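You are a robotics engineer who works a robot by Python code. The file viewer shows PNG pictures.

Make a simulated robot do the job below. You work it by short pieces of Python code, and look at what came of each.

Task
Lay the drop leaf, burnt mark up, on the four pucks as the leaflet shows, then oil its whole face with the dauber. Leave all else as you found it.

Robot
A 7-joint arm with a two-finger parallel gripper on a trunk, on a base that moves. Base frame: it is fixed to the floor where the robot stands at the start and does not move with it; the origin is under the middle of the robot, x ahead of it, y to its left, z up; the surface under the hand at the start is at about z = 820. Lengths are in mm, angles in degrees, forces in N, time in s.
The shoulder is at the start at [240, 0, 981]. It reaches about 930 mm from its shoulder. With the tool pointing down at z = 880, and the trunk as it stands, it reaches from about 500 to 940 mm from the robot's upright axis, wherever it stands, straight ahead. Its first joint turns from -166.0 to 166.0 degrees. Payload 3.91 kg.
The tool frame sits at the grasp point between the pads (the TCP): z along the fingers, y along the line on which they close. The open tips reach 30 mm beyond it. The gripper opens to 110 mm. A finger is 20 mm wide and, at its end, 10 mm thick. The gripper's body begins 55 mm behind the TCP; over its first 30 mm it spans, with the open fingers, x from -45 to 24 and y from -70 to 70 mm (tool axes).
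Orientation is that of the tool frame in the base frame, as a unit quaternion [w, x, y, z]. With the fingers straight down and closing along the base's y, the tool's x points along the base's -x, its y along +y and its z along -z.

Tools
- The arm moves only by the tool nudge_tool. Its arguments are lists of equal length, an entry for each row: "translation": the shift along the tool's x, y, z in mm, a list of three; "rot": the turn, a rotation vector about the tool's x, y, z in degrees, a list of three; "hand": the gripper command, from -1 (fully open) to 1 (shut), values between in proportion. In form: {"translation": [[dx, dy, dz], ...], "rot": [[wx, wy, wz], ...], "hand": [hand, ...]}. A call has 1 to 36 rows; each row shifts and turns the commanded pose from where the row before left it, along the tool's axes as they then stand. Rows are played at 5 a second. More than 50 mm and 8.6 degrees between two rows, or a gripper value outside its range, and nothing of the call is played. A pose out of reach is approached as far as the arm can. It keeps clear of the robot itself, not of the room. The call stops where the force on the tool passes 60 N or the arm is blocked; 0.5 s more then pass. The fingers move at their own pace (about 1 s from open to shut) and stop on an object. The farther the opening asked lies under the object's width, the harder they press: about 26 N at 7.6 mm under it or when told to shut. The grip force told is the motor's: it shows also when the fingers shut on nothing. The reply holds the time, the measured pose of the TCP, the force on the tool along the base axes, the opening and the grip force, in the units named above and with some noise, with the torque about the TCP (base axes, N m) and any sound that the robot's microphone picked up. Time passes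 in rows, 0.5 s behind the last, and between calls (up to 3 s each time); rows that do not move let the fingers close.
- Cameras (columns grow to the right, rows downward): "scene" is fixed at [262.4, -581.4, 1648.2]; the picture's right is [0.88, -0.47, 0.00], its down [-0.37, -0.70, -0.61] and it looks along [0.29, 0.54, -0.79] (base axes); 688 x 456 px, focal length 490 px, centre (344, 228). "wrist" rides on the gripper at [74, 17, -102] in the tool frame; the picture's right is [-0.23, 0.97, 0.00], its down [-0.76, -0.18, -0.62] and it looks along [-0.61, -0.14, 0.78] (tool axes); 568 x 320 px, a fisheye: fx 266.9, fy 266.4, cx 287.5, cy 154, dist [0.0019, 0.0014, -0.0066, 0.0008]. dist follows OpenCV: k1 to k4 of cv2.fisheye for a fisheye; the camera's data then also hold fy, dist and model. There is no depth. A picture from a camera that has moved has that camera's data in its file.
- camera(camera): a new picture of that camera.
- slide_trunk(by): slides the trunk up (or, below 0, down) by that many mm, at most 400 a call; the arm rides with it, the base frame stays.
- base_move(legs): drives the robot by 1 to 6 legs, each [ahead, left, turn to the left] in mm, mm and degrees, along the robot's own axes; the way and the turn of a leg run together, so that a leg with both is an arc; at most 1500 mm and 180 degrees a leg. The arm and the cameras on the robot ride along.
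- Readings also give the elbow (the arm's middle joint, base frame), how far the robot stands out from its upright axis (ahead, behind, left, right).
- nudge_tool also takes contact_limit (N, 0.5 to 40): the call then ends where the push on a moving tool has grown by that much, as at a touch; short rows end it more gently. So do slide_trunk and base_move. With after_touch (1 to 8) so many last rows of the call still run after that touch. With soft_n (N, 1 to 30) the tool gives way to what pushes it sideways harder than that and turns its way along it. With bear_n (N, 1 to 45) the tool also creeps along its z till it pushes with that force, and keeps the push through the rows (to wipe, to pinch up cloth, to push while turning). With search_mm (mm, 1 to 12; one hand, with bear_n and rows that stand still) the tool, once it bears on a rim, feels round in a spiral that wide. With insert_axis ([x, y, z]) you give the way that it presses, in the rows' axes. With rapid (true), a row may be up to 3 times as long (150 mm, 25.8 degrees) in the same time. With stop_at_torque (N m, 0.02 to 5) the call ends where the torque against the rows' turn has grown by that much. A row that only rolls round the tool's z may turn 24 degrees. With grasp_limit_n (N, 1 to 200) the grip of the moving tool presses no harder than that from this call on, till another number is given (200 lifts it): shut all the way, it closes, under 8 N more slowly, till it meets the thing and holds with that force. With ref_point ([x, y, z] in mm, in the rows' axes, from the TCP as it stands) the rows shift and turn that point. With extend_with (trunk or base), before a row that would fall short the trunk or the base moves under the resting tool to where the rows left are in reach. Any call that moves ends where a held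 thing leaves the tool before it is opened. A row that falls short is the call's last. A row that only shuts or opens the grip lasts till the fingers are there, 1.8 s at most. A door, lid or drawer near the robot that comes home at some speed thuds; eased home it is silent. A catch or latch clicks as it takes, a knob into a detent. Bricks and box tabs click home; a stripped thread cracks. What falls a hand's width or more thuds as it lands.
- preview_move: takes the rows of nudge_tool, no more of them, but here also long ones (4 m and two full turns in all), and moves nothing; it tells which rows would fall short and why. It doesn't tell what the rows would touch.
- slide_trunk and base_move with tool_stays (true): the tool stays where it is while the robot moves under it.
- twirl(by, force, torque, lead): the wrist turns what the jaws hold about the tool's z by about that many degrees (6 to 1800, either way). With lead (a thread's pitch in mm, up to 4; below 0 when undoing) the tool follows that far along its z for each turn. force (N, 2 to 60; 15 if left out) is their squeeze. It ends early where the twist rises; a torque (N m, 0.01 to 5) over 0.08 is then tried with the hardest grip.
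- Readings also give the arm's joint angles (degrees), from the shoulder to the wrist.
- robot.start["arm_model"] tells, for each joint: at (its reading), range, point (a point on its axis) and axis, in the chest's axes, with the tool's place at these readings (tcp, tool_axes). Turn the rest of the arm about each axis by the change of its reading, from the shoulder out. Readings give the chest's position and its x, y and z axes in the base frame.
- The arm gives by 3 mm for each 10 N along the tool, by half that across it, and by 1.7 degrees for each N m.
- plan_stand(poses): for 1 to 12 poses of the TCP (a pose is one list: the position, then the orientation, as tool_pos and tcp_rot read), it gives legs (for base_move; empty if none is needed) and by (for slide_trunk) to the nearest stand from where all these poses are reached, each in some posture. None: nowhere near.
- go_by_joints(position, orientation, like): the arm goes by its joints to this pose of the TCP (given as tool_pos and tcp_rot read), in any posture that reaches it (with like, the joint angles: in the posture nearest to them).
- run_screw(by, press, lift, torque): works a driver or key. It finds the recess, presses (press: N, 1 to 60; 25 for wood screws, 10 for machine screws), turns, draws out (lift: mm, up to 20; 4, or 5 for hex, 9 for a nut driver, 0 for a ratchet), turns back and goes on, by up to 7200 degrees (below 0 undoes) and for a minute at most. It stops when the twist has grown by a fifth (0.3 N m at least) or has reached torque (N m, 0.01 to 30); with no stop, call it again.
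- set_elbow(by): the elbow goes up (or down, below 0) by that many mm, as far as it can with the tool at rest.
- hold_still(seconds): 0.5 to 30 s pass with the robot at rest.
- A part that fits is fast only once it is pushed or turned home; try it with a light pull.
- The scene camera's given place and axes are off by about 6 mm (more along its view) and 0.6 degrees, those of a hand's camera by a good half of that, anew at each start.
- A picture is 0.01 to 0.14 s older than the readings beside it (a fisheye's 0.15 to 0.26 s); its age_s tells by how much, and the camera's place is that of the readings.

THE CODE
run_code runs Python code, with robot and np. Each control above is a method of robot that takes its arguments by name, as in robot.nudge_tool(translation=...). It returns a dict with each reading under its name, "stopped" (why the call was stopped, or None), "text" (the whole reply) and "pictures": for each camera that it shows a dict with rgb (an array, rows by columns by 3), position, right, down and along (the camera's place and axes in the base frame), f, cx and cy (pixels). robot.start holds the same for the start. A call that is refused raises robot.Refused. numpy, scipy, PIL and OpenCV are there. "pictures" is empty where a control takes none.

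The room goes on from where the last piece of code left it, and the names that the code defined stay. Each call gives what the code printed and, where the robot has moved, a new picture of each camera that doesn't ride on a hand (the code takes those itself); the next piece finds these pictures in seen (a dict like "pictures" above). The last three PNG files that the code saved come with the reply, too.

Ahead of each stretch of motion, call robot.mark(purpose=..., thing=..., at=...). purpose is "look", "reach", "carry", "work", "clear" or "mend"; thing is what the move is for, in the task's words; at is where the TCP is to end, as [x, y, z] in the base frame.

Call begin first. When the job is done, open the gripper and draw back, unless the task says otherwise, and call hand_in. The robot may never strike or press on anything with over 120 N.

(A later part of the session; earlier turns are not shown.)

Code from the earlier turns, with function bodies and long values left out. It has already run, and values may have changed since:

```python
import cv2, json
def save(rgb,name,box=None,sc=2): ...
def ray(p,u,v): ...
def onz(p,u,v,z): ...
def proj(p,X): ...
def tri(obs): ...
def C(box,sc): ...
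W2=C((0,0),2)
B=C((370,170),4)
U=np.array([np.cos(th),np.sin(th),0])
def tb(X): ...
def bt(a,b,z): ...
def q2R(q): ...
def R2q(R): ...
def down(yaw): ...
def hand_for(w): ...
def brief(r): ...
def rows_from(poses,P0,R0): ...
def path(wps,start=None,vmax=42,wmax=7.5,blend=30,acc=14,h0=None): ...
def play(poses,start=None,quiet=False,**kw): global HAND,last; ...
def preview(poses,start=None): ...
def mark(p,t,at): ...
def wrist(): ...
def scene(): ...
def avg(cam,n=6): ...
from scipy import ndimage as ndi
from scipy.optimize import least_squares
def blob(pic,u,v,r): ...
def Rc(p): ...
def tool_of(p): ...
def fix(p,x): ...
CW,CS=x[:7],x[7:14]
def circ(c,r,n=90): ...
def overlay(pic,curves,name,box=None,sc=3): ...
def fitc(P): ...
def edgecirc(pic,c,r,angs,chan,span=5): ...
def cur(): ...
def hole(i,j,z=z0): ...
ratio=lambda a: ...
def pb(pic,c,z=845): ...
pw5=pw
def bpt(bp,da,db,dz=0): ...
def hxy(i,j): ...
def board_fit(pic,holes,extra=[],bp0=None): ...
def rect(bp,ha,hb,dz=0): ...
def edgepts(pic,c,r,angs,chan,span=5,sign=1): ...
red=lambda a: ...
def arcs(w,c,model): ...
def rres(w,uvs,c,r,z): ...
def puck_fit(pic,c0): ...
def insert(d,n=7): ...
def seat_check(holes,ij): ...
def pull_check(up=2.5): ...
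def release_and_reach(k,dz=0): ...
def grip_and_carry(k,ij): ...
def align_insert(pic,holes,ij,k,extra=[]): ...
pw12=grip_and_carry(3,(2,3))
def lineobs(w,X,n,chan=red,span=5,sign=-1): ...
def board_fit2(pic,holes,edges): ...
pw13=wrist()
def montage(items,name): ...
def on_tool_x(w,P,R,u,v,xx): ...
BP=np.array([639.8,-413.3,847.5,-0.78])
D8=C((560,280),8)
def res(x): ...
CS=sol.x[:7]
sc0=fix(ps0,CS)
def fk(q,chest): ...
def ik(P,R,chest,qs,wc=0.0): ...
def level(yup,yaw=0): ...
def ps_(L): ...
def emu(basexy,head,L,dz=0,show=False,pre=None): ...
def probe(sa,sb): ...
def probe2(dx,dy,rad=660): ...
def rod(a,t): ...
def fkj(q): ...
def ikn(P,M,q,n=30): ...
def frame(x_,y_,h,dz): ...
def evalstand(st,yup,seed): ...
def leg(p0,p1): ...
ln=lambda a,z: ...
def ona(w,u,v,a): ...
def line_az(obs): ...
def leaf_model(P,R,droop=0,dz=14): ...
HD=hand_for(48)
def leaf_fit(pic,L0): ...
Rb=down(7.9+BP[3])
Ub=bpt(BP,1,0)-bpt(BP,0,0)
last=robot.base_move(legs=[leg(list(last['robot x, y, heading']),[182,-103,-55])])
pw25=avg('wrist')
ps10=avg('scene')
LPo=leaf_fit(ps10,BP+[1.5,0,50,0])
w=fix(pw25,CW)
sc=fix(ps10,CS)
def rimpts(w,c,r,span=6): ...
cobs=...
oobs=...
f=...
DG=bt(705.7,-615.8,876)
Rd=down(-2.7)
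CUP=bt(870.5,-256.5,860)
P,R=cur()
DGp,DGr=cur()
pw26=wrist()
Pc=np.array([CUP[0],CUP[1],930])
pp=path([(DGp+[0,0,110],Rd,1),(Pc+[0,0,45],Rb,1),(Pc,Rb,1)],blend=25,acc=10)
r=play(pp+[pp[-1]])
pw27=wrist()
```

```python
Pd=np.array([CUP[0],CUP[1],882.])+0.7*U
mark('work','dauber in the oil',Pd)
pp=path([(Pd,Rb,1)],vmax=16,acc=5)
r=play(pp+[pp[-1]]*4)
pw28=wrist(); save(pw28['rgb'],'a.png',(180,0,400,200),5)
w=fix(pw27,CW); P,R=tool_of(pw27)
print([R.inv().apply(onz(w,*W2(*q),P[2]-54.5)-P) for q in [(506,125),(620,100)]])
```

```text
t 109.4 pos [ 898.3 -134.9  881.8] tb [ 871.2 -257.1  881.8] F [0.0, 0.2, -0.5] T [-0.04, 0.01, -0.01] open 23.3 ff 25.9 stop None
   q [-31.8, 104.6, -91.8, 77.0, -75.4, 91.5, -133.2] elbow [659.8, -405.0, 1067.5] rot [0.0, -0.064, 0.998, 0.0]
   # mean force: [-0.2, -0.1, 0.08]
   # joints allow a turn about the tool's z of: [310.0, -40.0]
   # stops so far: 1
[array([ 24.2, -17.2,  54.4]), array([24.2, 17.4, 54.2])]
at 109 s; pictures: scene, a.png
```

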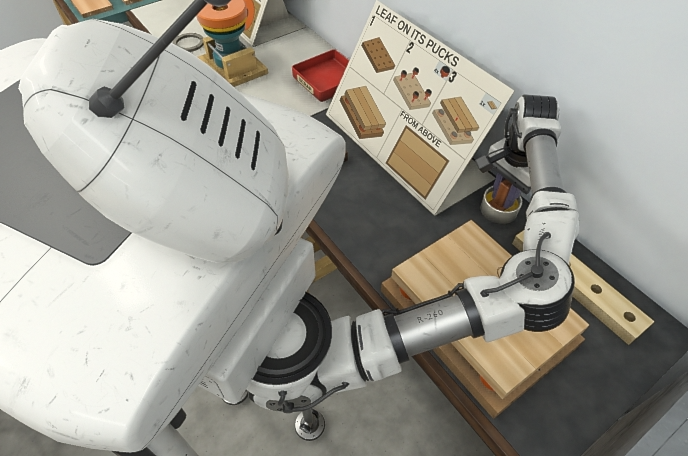

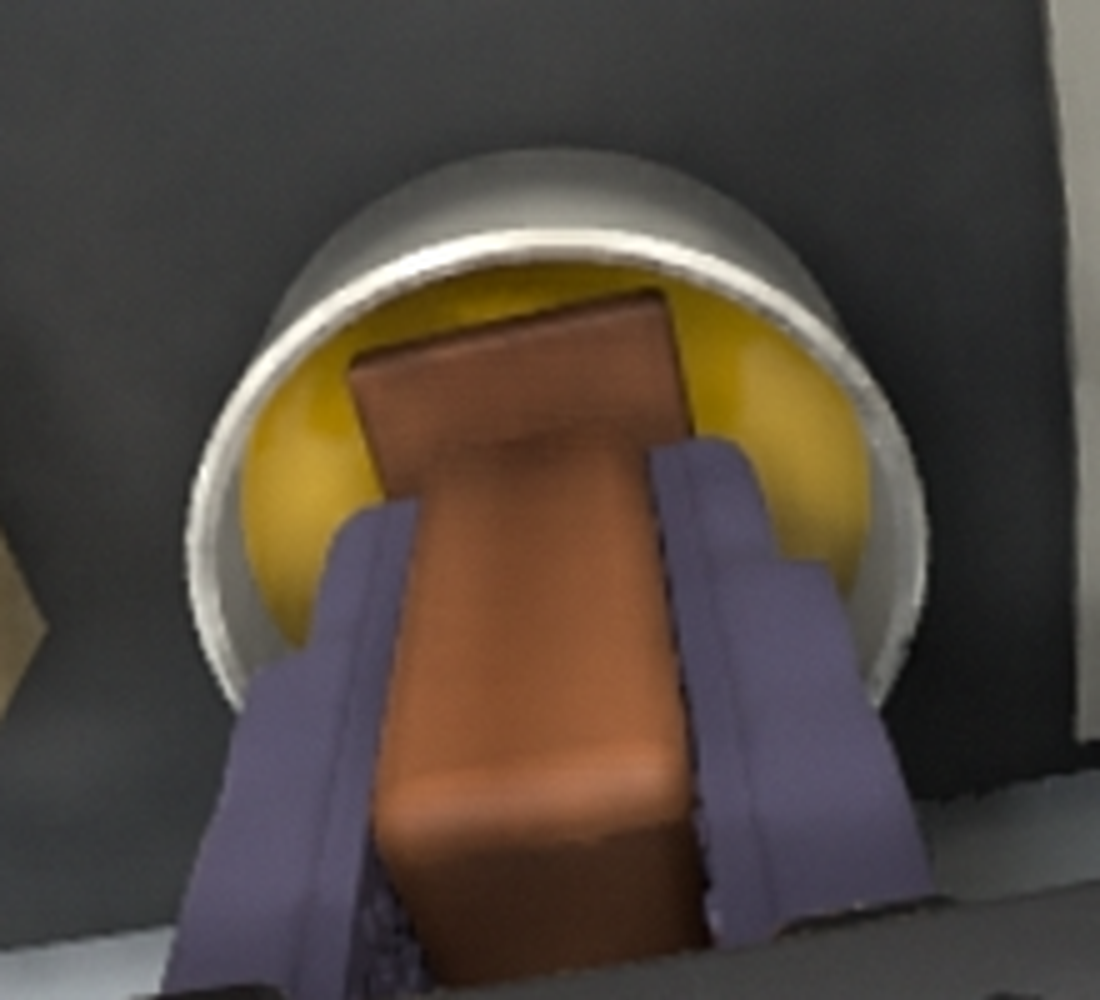

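```python
Rw=down(7.9+LPo[3]); ZT=54.5
def lp(a,b,h=0): return bpt(LPo,a+1.2,b,ZT+h)
def to_leaf(a,b):
    P,R=cur(); mark('carry','dauber',lp(a,b))
    pp=path([(np.array([P[0],P[1],972]),Rw,1),(lp(a,b,20),Rw,1),(lp(a,b,2.5),Rw,1)],blend=18,acc=7,vmax=40)
    return play(pp)
def wipe(pts_,n=4,v=17,settle=2):
    P,R=cur(); z=P[2]; f=lambda q:np.array([*lp(*q)[:2],z])
    pp=[(f(pts_[0]),Rw,1)]*settle+path([(f(q),Rw,1) for q in pts_[1:]],start=(f(pts_[0]),Rw),vmax=v,acc=7,blend=3)
    mark('work','leaf face',lp(*pts_[-1]))
    return play(pp,start=(P,Rw),bear_n=n)
r=to_leaf(80,128); pw29=wrist(); save(pw29['rgb'],'b.png')
r=wipe([(80,128),(80,-128)])
pw30=wrist(); save(pw30['rgb'],'a.png'); s_=avg('scene'); save(s_['rgb'],'c.png',(350,190,630,430),4)
```

```text
t 112.3 pos [ 756.7 -185.7  956.4] tb [ 724.  -287.9  956.4] F [-0.3, 0.2, 2.2] T [0.02, -0.03, 0.0] open 23.5 ff 26.1 stop None
   q [-12.4, 109.7, -76.7, 107.0, -67.1, 96.4, -118.4] elbow [598.9, -503.5, 1106.2] rot [0.0, -0.06, 0.998, -0.001]
   # joints allow a turn about the tool's z of: [290.0, -60.0]
   # stops so far: 1
t 116.5 pos [ 789.4 -438.9  956.4] tb [ 721.6 -543.2  956.4] F [-0.8, 0.7, 2.8] T [0.07, -0.03, -0.02] open 23.5 ff 26.3 stop None
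   q [13.4, 103.0, -73.9, 99.8, -73.9, 103.3, -151.3] elbow [487.8, -611.9, 1069.2] rot [-0.003, -0.06, 0.998, -0.001]
   # joints allow a turn about the tool's z of: [330.0, -20.0]
   # stops so far: 1
at 117 s; pictures: scene, b.png, a.png, c.png
```

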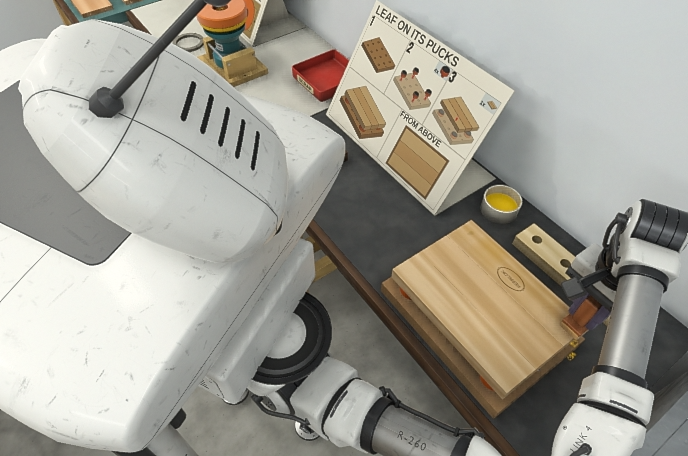

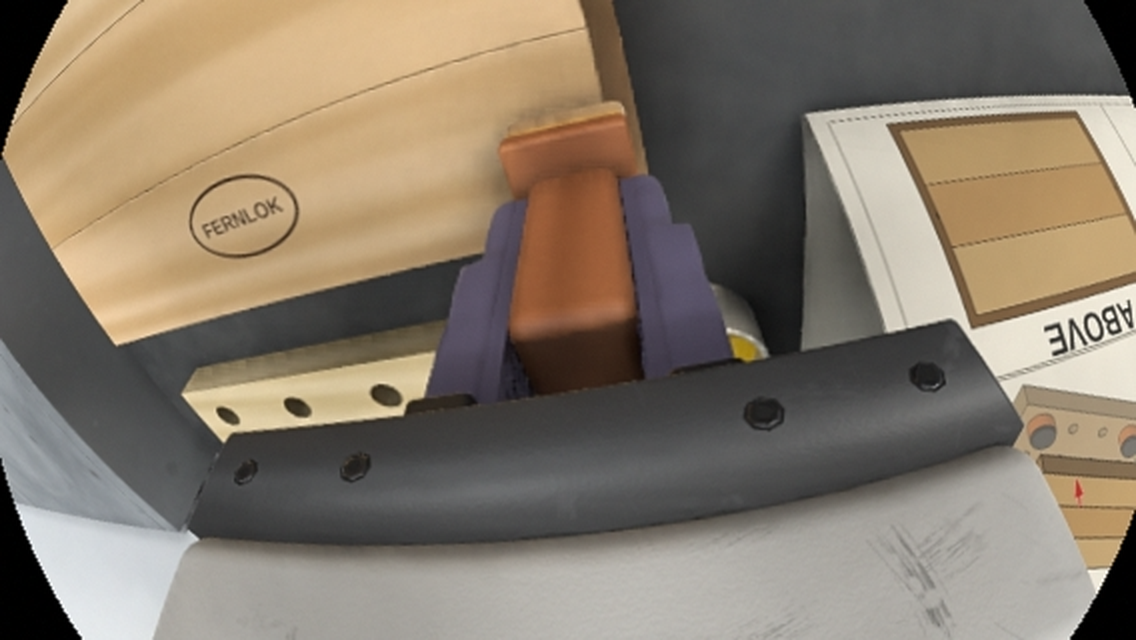

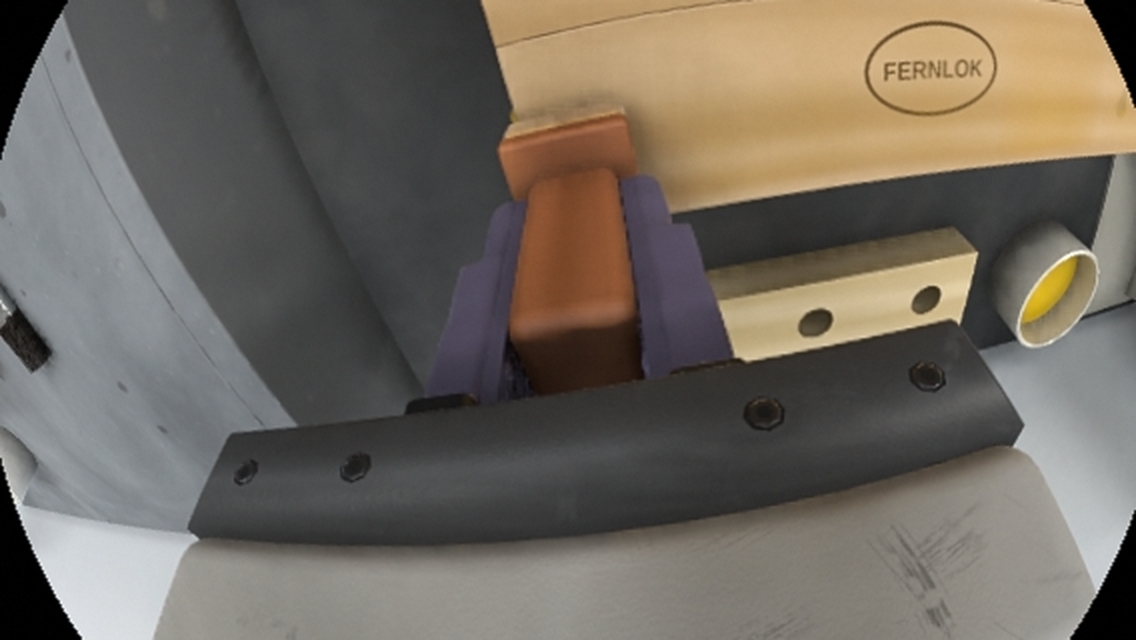

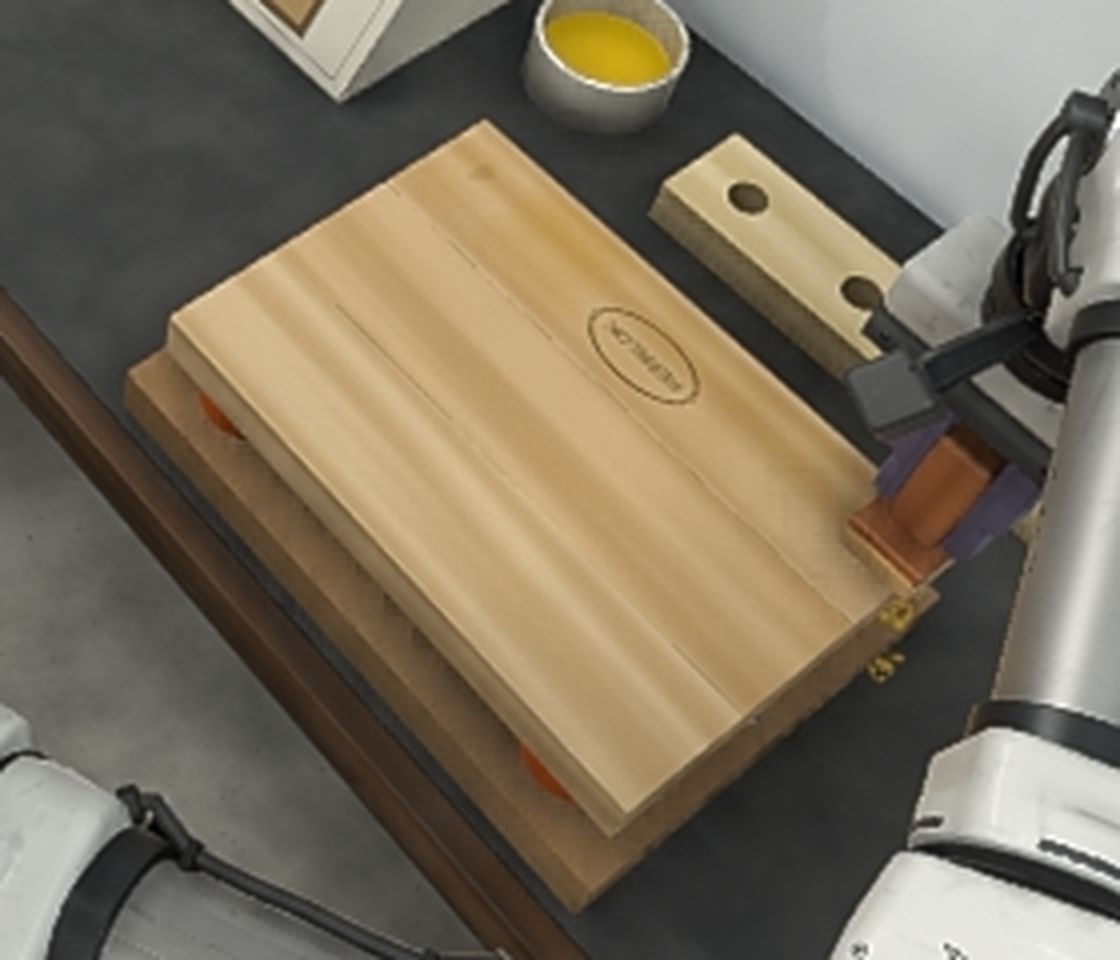

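```python
def projN(p,X):
    d=X-np.array(p['position']); c=np.stack([d@p['right'],d@p['down'],d@p['along']],-1)
    if p.get('model')=='fisheye':
        r=np.hypot(c[...,0],c[...,1]); t=np.arctan2(r,c[...,2]); k=p['dist']; td=t*(1+k[0]*t**2+k[1]*t**4+k[2]*t**6+k[3]*t**8)
        return p['cx']+p['f']*td*c[...,0]/r,p['cy']+p['fy']*td*c[...,1]/r
    return p['cx']+p['f']*c[...,0]/c[...,2],p['cy']+p['f']*c[...,1]/c[...,2]
def topview(w,L=None,m=10):
    L=LPo if L is None else L
    aa,bb=np.meshgrid(np.arange(100+m,-100-m-.1,-1),np.arange(140+m,-140-m-.1,-1),indexing='ij')
    X=bpt(L,0,0)+aa[...,None]*(bpt(L,1,0)-bpt(L,0,0))+bb[...,None]*(bpt(L,0,1)-bpt(L,0,0))
    u,v=projN(w,X); return cv2.remap(np.asarray(w['rgb'],np.float32),u.astype(np.float32),v.astype(np.float32),cv2.INTER_LINEAR)
L00=LPo.copy(); T0=topview(fix(ps10,CS))
def oilmap(pic,name,L=None,hi=0.25):
    T=topview(fix(pic,CS),L); y=lambda t:np.log((t[...,0]+1)/(t[...,2]+1))
    D=ndi.gaussian_filter(y(T)-y(T0),1.0)
    im=cv2.applyColorMap(np.clip((D+0.03)/(hi+0.03)*255,0,255).astype(np.uint8),cv2.COLORMAP_TURBO)[...,::-1]
    save(np.vstack([im,T.astype(np.uint8)]),name,None,3); return D
ps11=s_; D=oilmap(ps11,'a.png')
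np.set_printoptions(precision=2,linewidth=200); print(D[10:70:5,15:260:20]); np.set_printoptions(precision=1)
save(ps11['rgb'],'b.png',(545,320,605,375),16)
save(pw30['rgb'],'c.png',(230,0,568,130),4)
print(r['text'])
```

```text
[[-0.    0.01 -0.01  0.02  0.03  0.03  0.01  0.01  0.02  0.03  0.05  0.03 -0.46]
 [ 0.04  0.04  0.06  0.14  0.18  0.11  0.07  0.06  0.04  0.06  0.07  0.11 -0.45]
 [ 0.08  0.1   0.12  0.28  0.3   0.17  0.13  0.14  0.12  0.16  0.14  0.16 -0.09]
 [ 0.09  0.12  0.14  0.31  0.31  0.18  0.13  0.15  0.14  0.17  0.14  0.15  0.15]
 [ 0.09  0.19  0.14  0.3   0.32  0.19  0.14  0.17  0.14  0.18  0.14  0.16  0.17]
 [ 0.09  0.17  0.13  0.27  0.28  0.17  0.14  0.17  0.14  0.18  0.15  0.15  0.16]
 [ 0.08  0.11  0.11  0.25  0.24  0.15  0.12  0.15  0.15  0.15  0.13  0.14  0.13]
 [ 0.08  0.09  0.1   0.21  0.22  0.14  0.11  0.13  0.12  0.13  0.11  0.13  0.12]
 [ 0.07  0.09  0.1   0.19  0.2   0.12  0.11  0.14  0.1   0.11  0.1   0.11  0.11]
 [ 0.07  0.08  0.09  0.17  0.18  0.11  0.09  0.1   0.09  0.1   0.08  0.1   0.09]
 [ 0.06  0.07  0.08  0.14  0.14  0.09  0.08  0.09  0.09  0.09  0.07  0.08  0.08]
 [ 0.05  0.06  0.06  0.11  0.11  0.07  0.06  0.07  0.06  0.07  0.06  0.07  0.06]]
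time_s: 116.5
tool_pos: [789.4, -438.9, 956.4]
tcp_rot: [-0.003, -0.06, 0.998, -0.001]
force: [-0.8, 0.7, 2.8]
ft_torque: [0.07, -0.03, -0.02]
opening: 23.5
finger_force: 26.3
joint angles: [13.4, 103.0, -73.9, 99.8, -73.9, 103.3, -151.3]
elbow: [487.8, -611.9, 1069.2]
joints allow a turn about the tool's z of: [330.0, -20.0]
trunk travel left (down, up): [-493.0, 189.0]
robot x, y, heading: [186.7, -108.1, -54.7]
stands out: [680.0, 340.0, 348.0, 340.0]
chest position: [265.9, -223.3, 978.0]
chest axes: [[0.5795, -0.815, 0.0002], [0.815, 0.5795, 0.0001], [-0.0002, 0.0001, 1.0]]
stops so far: 1
at 117 s; pictures: a.png, b.png, c.png
```

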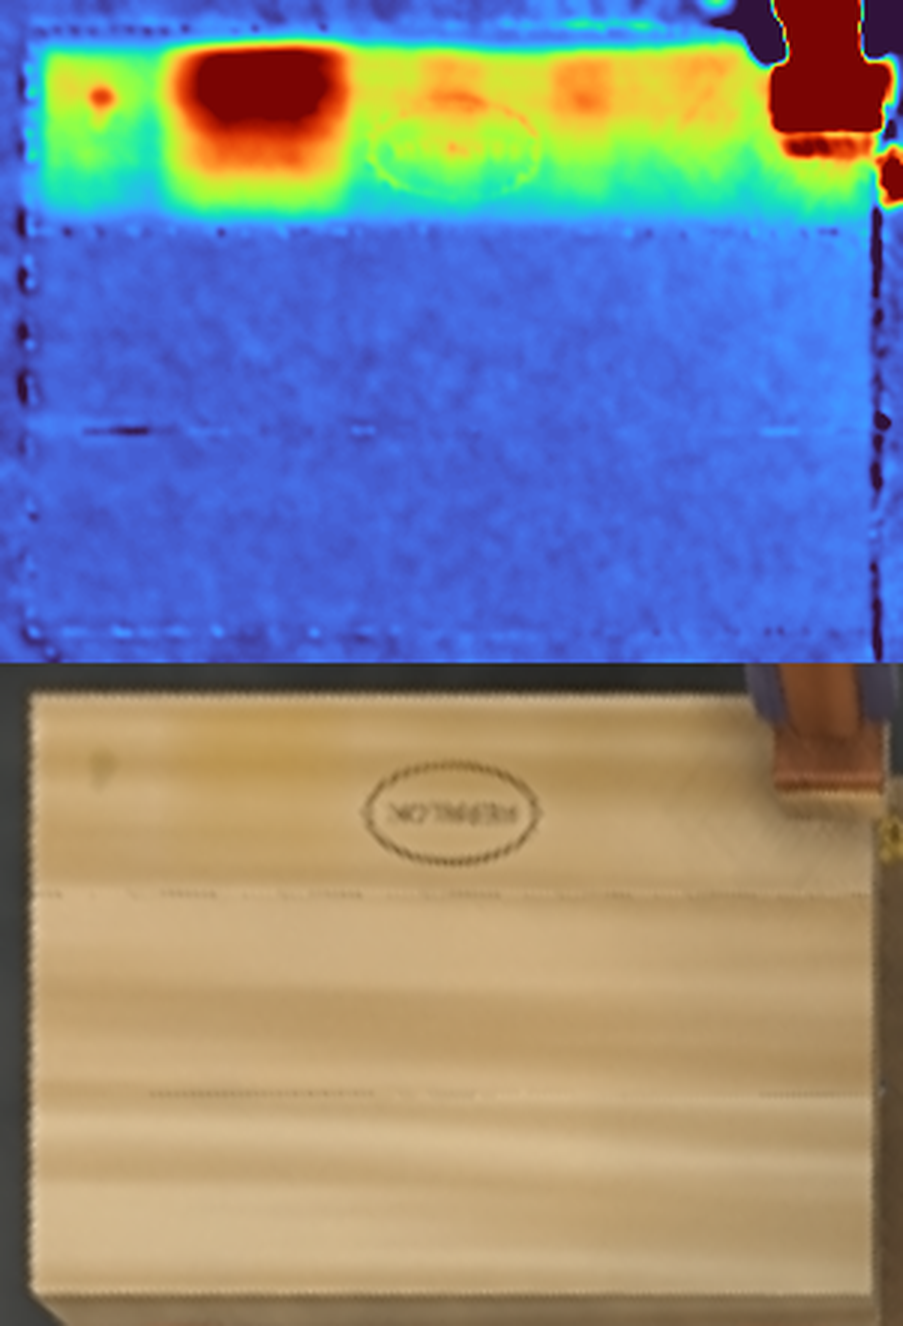

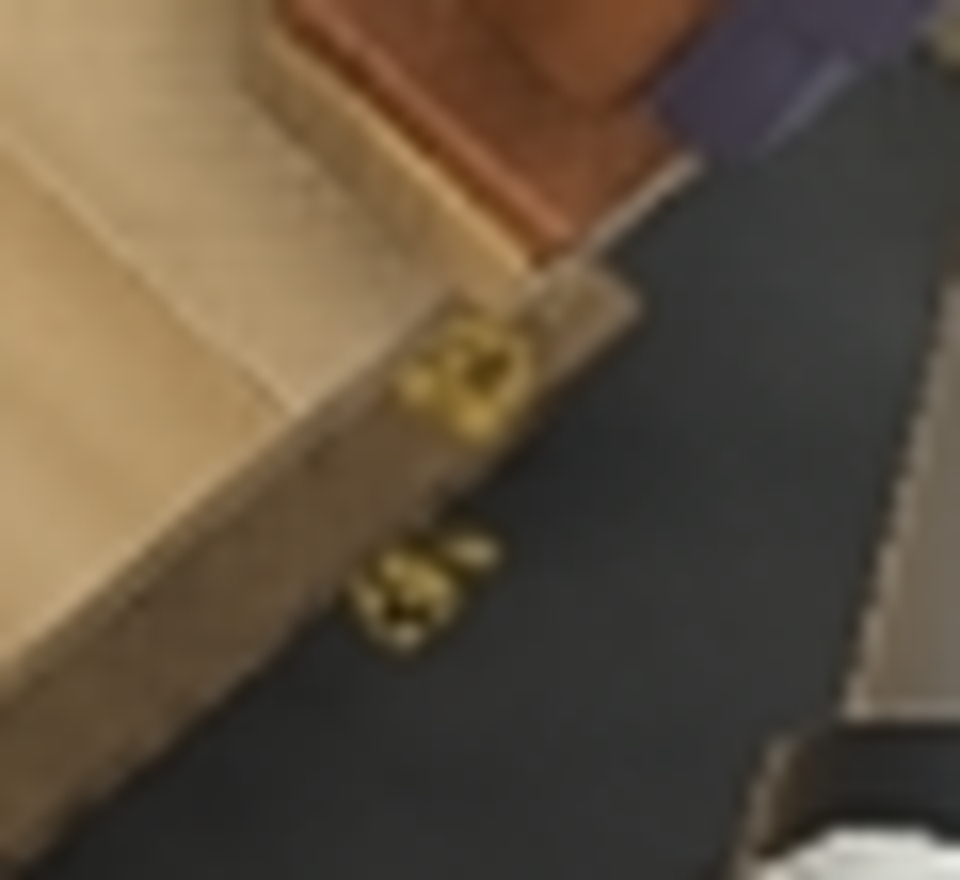

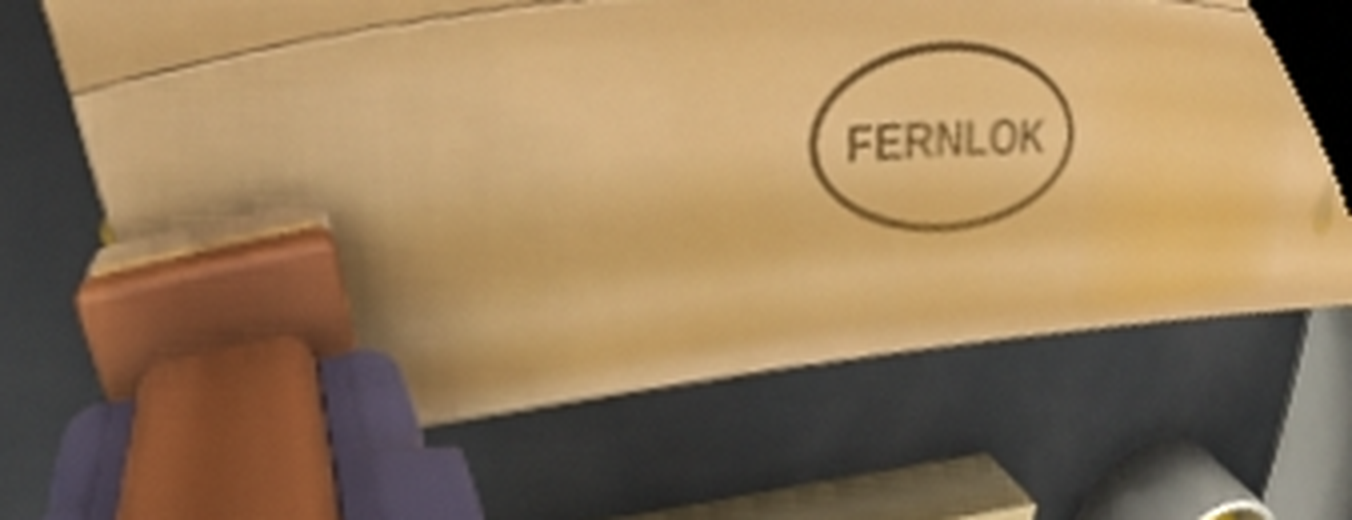

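```python
def inleaf(X): d=X-bpt(LPo,0,0); return np.array([d@(bpt(LPo,1,0)-bpt(LPo,0,0)),d@(bpt(LPo,0,1)-bpt(LPo,0,0))])
sc=fix(ps11,CS); print('drops',inleaf(onz(sc,574,343,848)),inleaf(onz(sc,570,357,818)))
ZT=58.5
r=wipe([(80,-128),(76,-116),(40,-116),(40,85)],settle=0)
pw31=wrist(); save(pw31['rgb'],'b.png'); ps12=avg('scene'); save(ps12['rgb'],'c.png',(350,190,630,430),4); D=oilmap(ps12,'a.png')
```

```text
drops [  85.3 -143. ] [  78.  -153.6]
t 124.3 pos [ 724.3 -232.6  955.4] tb [ 685.5 -329.9  955.4] F [-0.5, -1.6, 3.9] T [-0.06, -0.06, 0.02] open 23.5 ff 25.7 stop None
   q [-2.6, 108.8, -72.9, 115.2, -65.5, 96.8, -119.3] elbow [558.8, -548.5, 1104.9] rot [-0.002, -0.059, 0.998, -0.002]
   # joints allow a turn about the tool's z of: [300.0, -60.0]
   # stops so far: 1
at 124 s; pictures: scene, b.png, c.png, a.png
```

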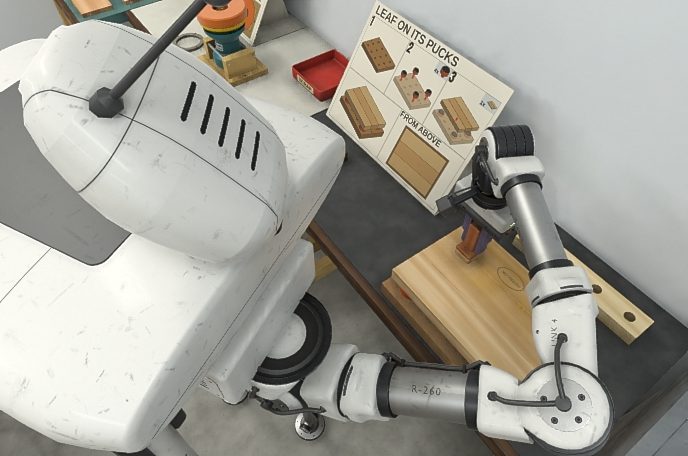

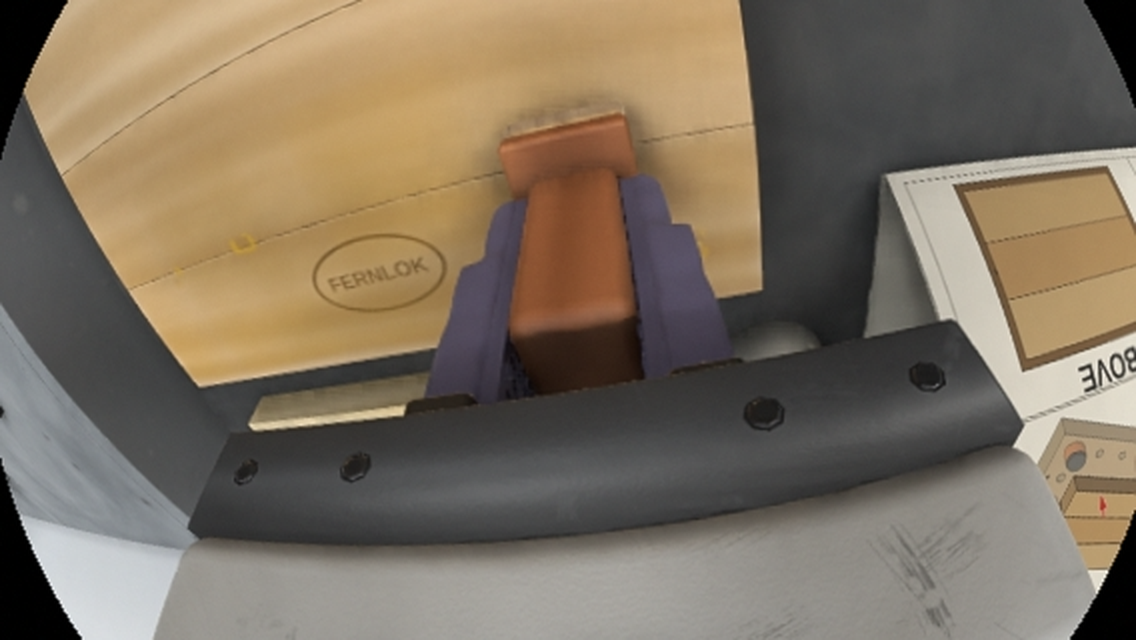

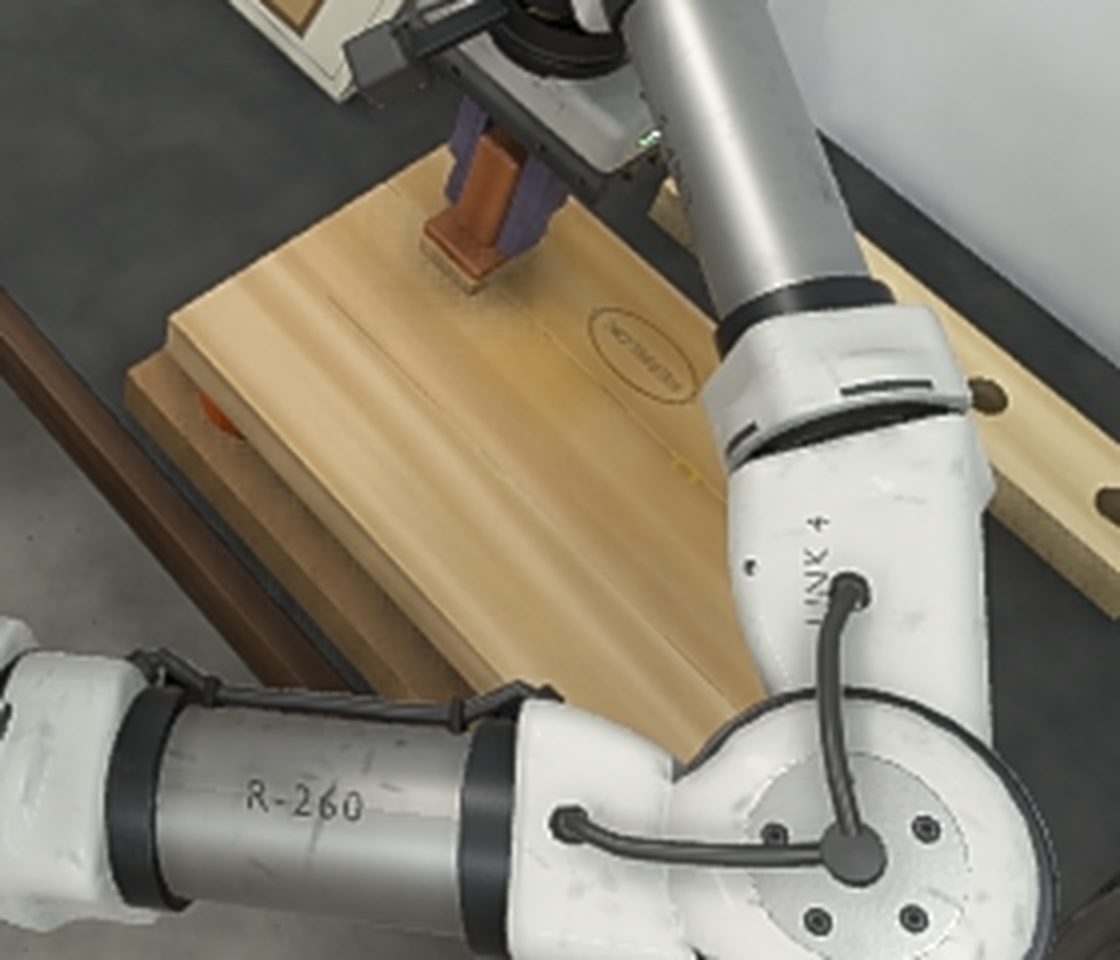

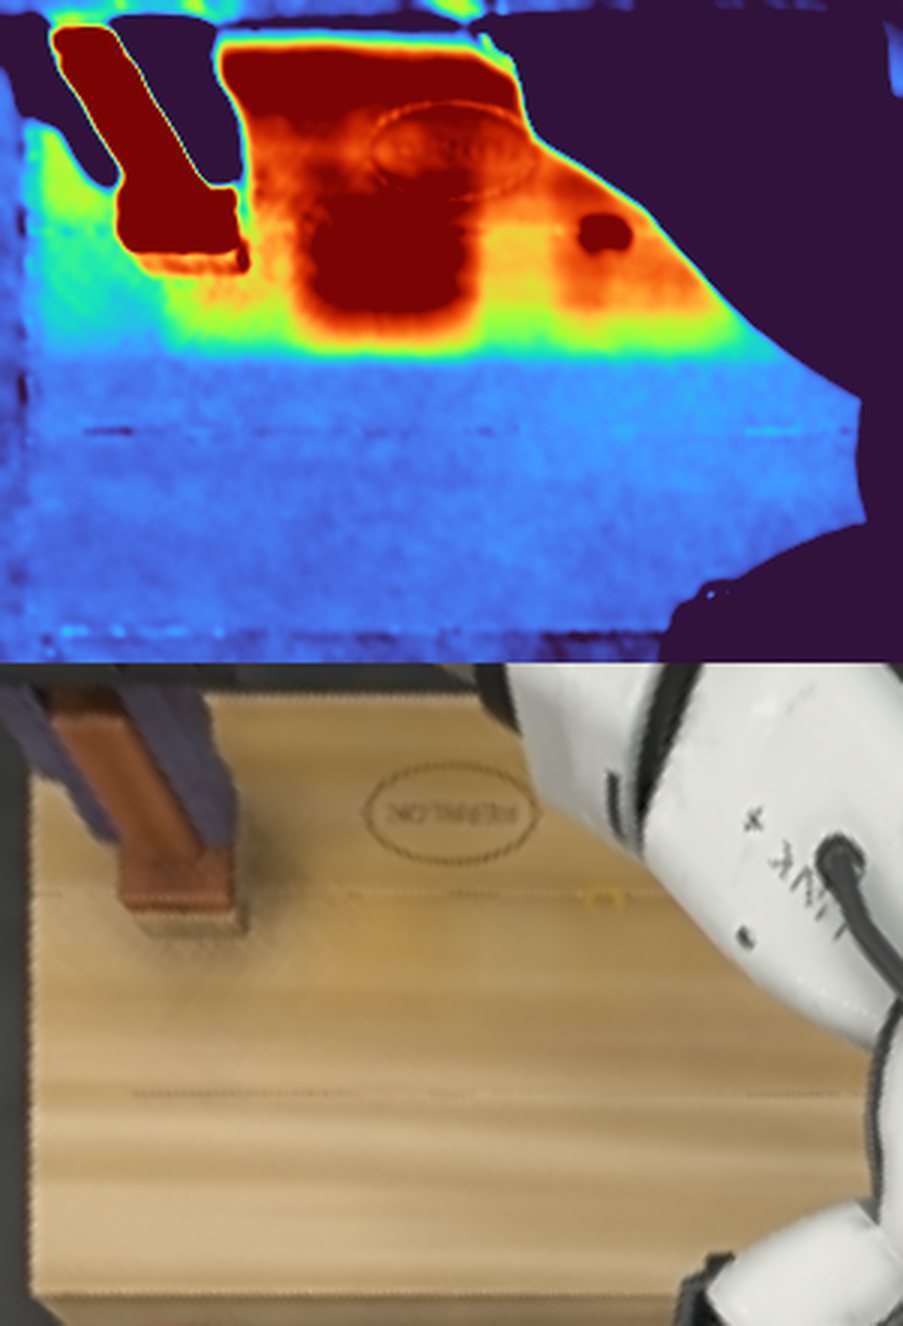

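```python
r=wipe([(40,85),(40,119)],settle=0,v=12)
def dip():
    P,R=cur(); mark('work','dauber in the oil',Pd)
    pp=path([(P+[0,0,20],Rw,1),(np.array([Pd[0],Pd[1],975]),Rb,1),(Pd+[0,0,2],Rb,1)],start=(P-[0,0,1.8],R),blend=22,acc=7,vmax=40)
    return play(pp+[pp[-1]]*3,start=(P-[0,0,1.8],R))
r=dip(); pw32=wrist(); ps13=avg('scene'); D=oilmap(ps13,'a.png',hi=0.4)
r=to_leaf(2,119); pw33=wrist(); save(pw33['rgb'],'b.png')
r=wipe([(2,119),(2,-119),(-36,-119),(-36,119)],v=18,settle=1)
pw34=wrist(); ps14=avg('scene'); D=oilmap(ps14,'c.png',hi=0.4)
```

```text
t 125.5 pos [ 720.2 -198.5  955.5] tb [ 686.1 -295.6  955.5] F [0.0, -1.2, 4.0] T [0.02, 0.02, -0.03] open 23.5 ff 25.9 stop None
   q [-7.6, 110.0, -73.9, 114.4, -65.0, 95.8, -115.3] elbow [578.4, -526.8, 1110.3] rot [-0.002, -0.059, 0.998, -0.002]
   # joints allow a turn about the tool's z of: [290.0, -60.0]
   # stops so far: 1
t 128.8 pos [ 898.2 -133.8  884.7] tb [ 871.3 -256.   884.7] F [-1.1, 1.1, -0.6] T [-0.01, 0.0, 0.02] open 23.7 ff 25.8 stop None
   q [-31.8, 102.6, -89.0, 76.8, -77.6, 93.6, -132.3] elbow [663.2, -408.3, 1058.2] rot [-0.002, -0.059, 0.998, 0.003]
   # mean force: [0.19, -0.3, -0.32]
   # joints allow a turn about the tool's z of: [310.0, -40.0]
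   # stops so far: 1
t 132.0 pos [ 681.4 -207.2  957.7] tb [ 646.5 -298.9  957.7] F [-0.2, 0.7, -0.2] T [-0.03, 0.0, 0.01] open 23.4 ff 26.1 stop None
   q [-3.6, 110.1, -70.1, 121.4, -62.6, 95.7, -112.0] elbow [559.4, -540.5, 1110.1] rot [0.0, -0.064, 0.998, -0.003]
   # joints allow a turn about the tool's z of: [290.0, -60.0]
   # stops so far: 1
t 139.1 pos [ 643.5 -209.3  955. ] tb [ 608.6 -295.8  955. ] F [0.0, -1.3, 3.8] T [-0.01, -0.03, 0.02] open 23.4 ff 26.4 stop None
   q [-0.7, 110.6, -67.3, 127.7, -60.0, 94.4, -108.2] elbow [548.4, -552.9, 1115.7] rot [0.0, -0.062, 0.998, -0.003]
   # joints allow a turn about the tool's z of: [280.0, -70.0]
   # stops so far: 1
at 140 s; pictures: scene, a.png, b.png, c.png
```

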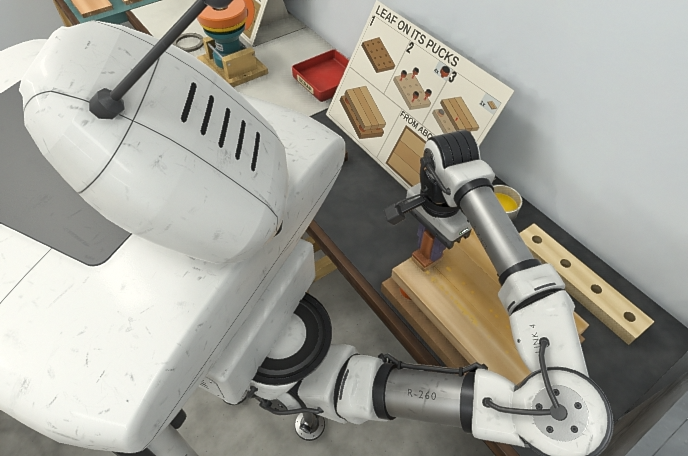

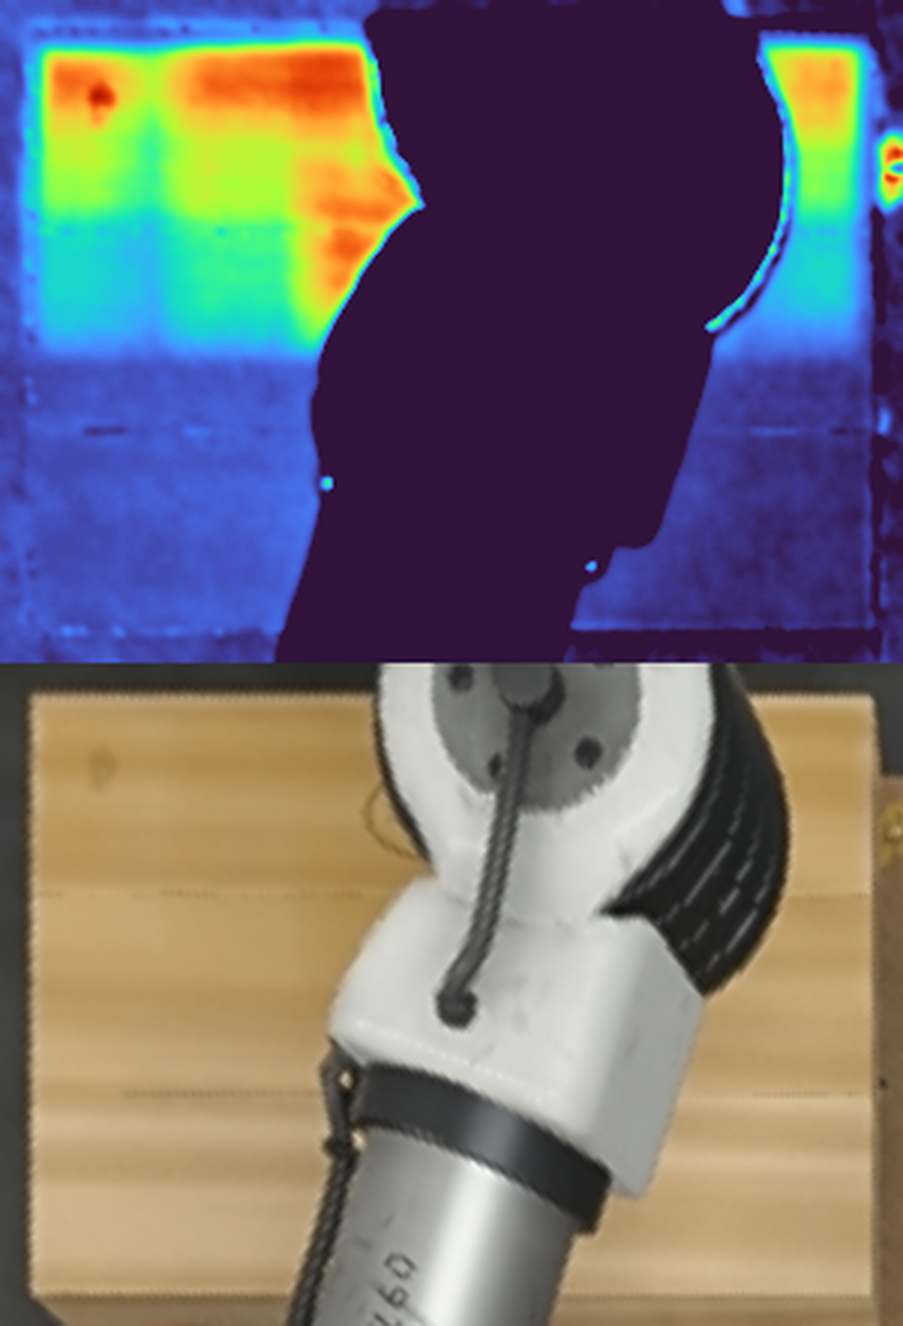

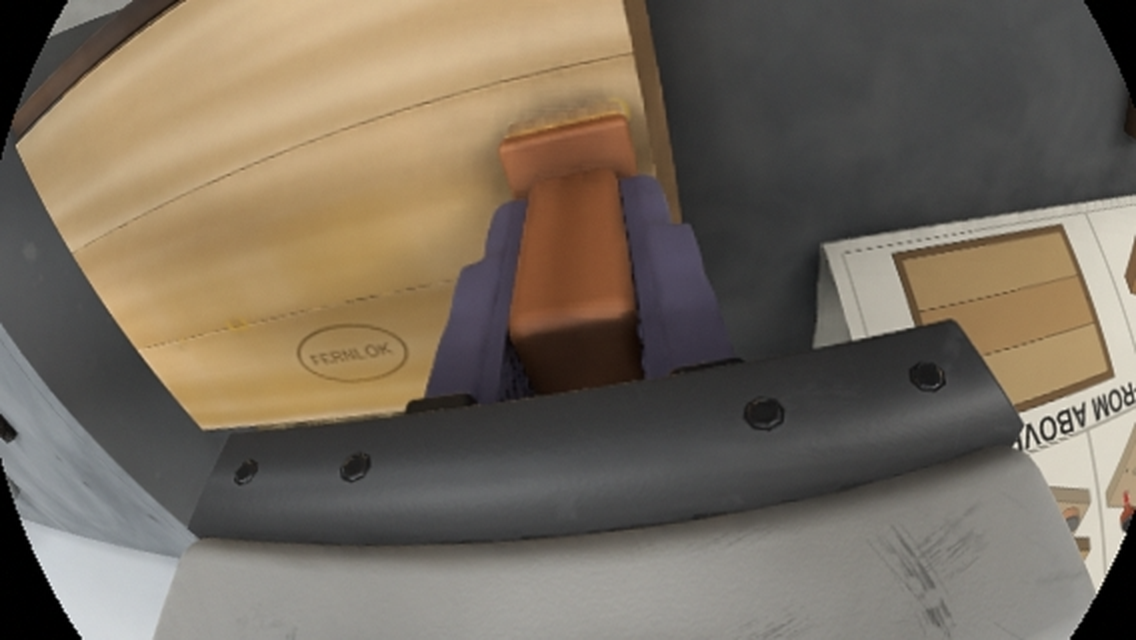

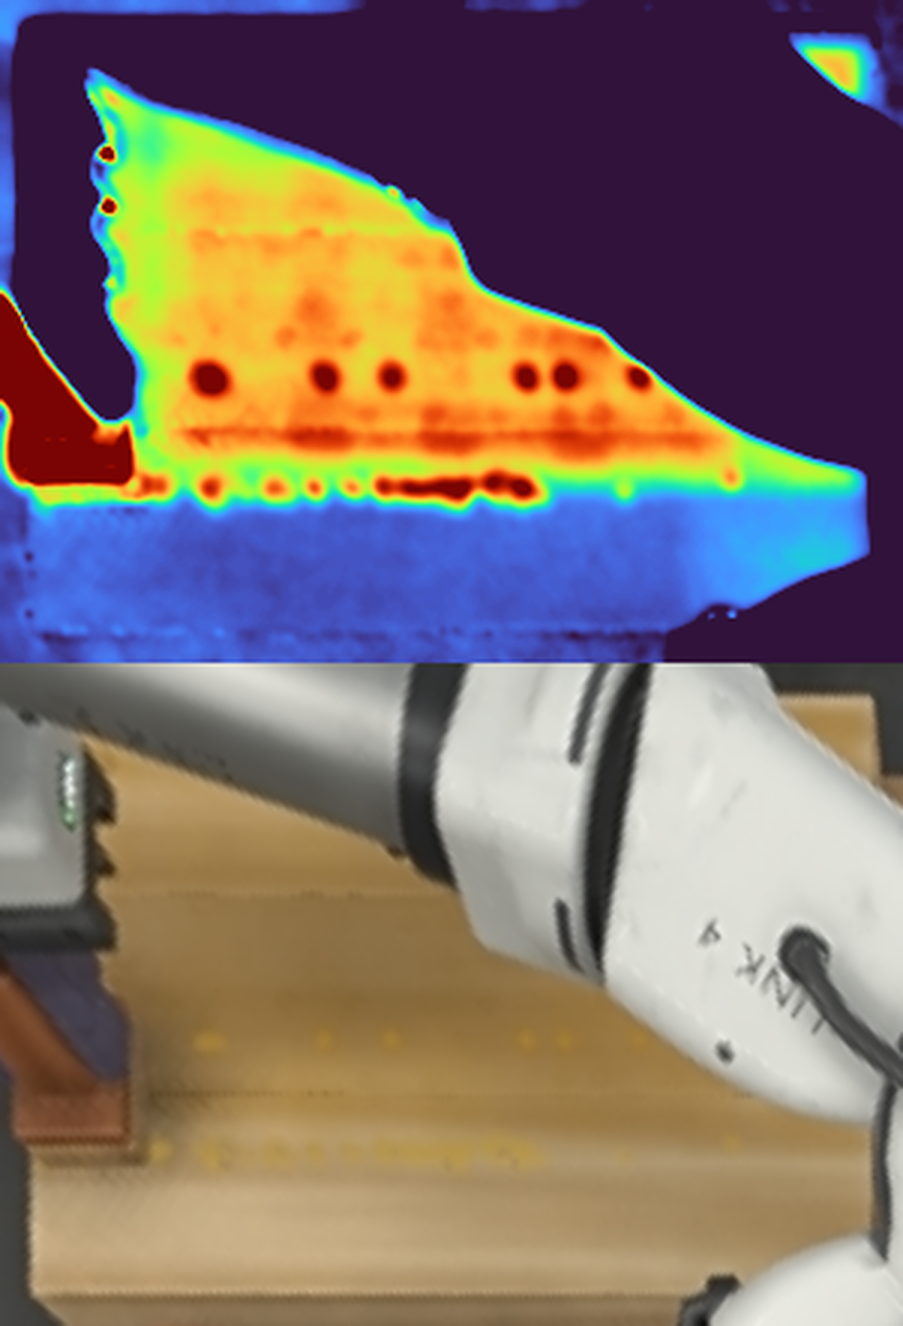

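```python
r=wipe([(-36,119),(-74,119),(-74,-119)],v=16,settle=0)
pw35=wrist(); save(pw35['rgb'],'a.png'); ps15=avg('scene'); save(ps15['rgb'],'b.png',(350,190,630,430),4); D=oilmap(ps15,'c.png',hi=0.4); L_=leaf_fit(ps15,LPo)
```

```text
t 147.0 pos [ 636.3 -450.3  956. ] tb [ 568.4 -533.5  956. ] F [-0.5, 2.1, 4.1] T [0.06, 0.08, -0.02] open 23.4 ff 26.1 stop None
   q [31.7, 93.6, -60.4, 125.9, -68.6, 111.4, -142.7] elbow [374.6, -658.8, 1016.9] rot [-0.001, -0.064, 0.998, -0.001]
   # joints allow a turn about the tool's z of: [330.0, -30.0]
   # stops so far: 1
leaf - board [2.19, -0.72, -0.28] res [0.02, 0.01, 0.17, 0.26]
at 147 s; pictures: scene, a.png, b.png, c.png
```

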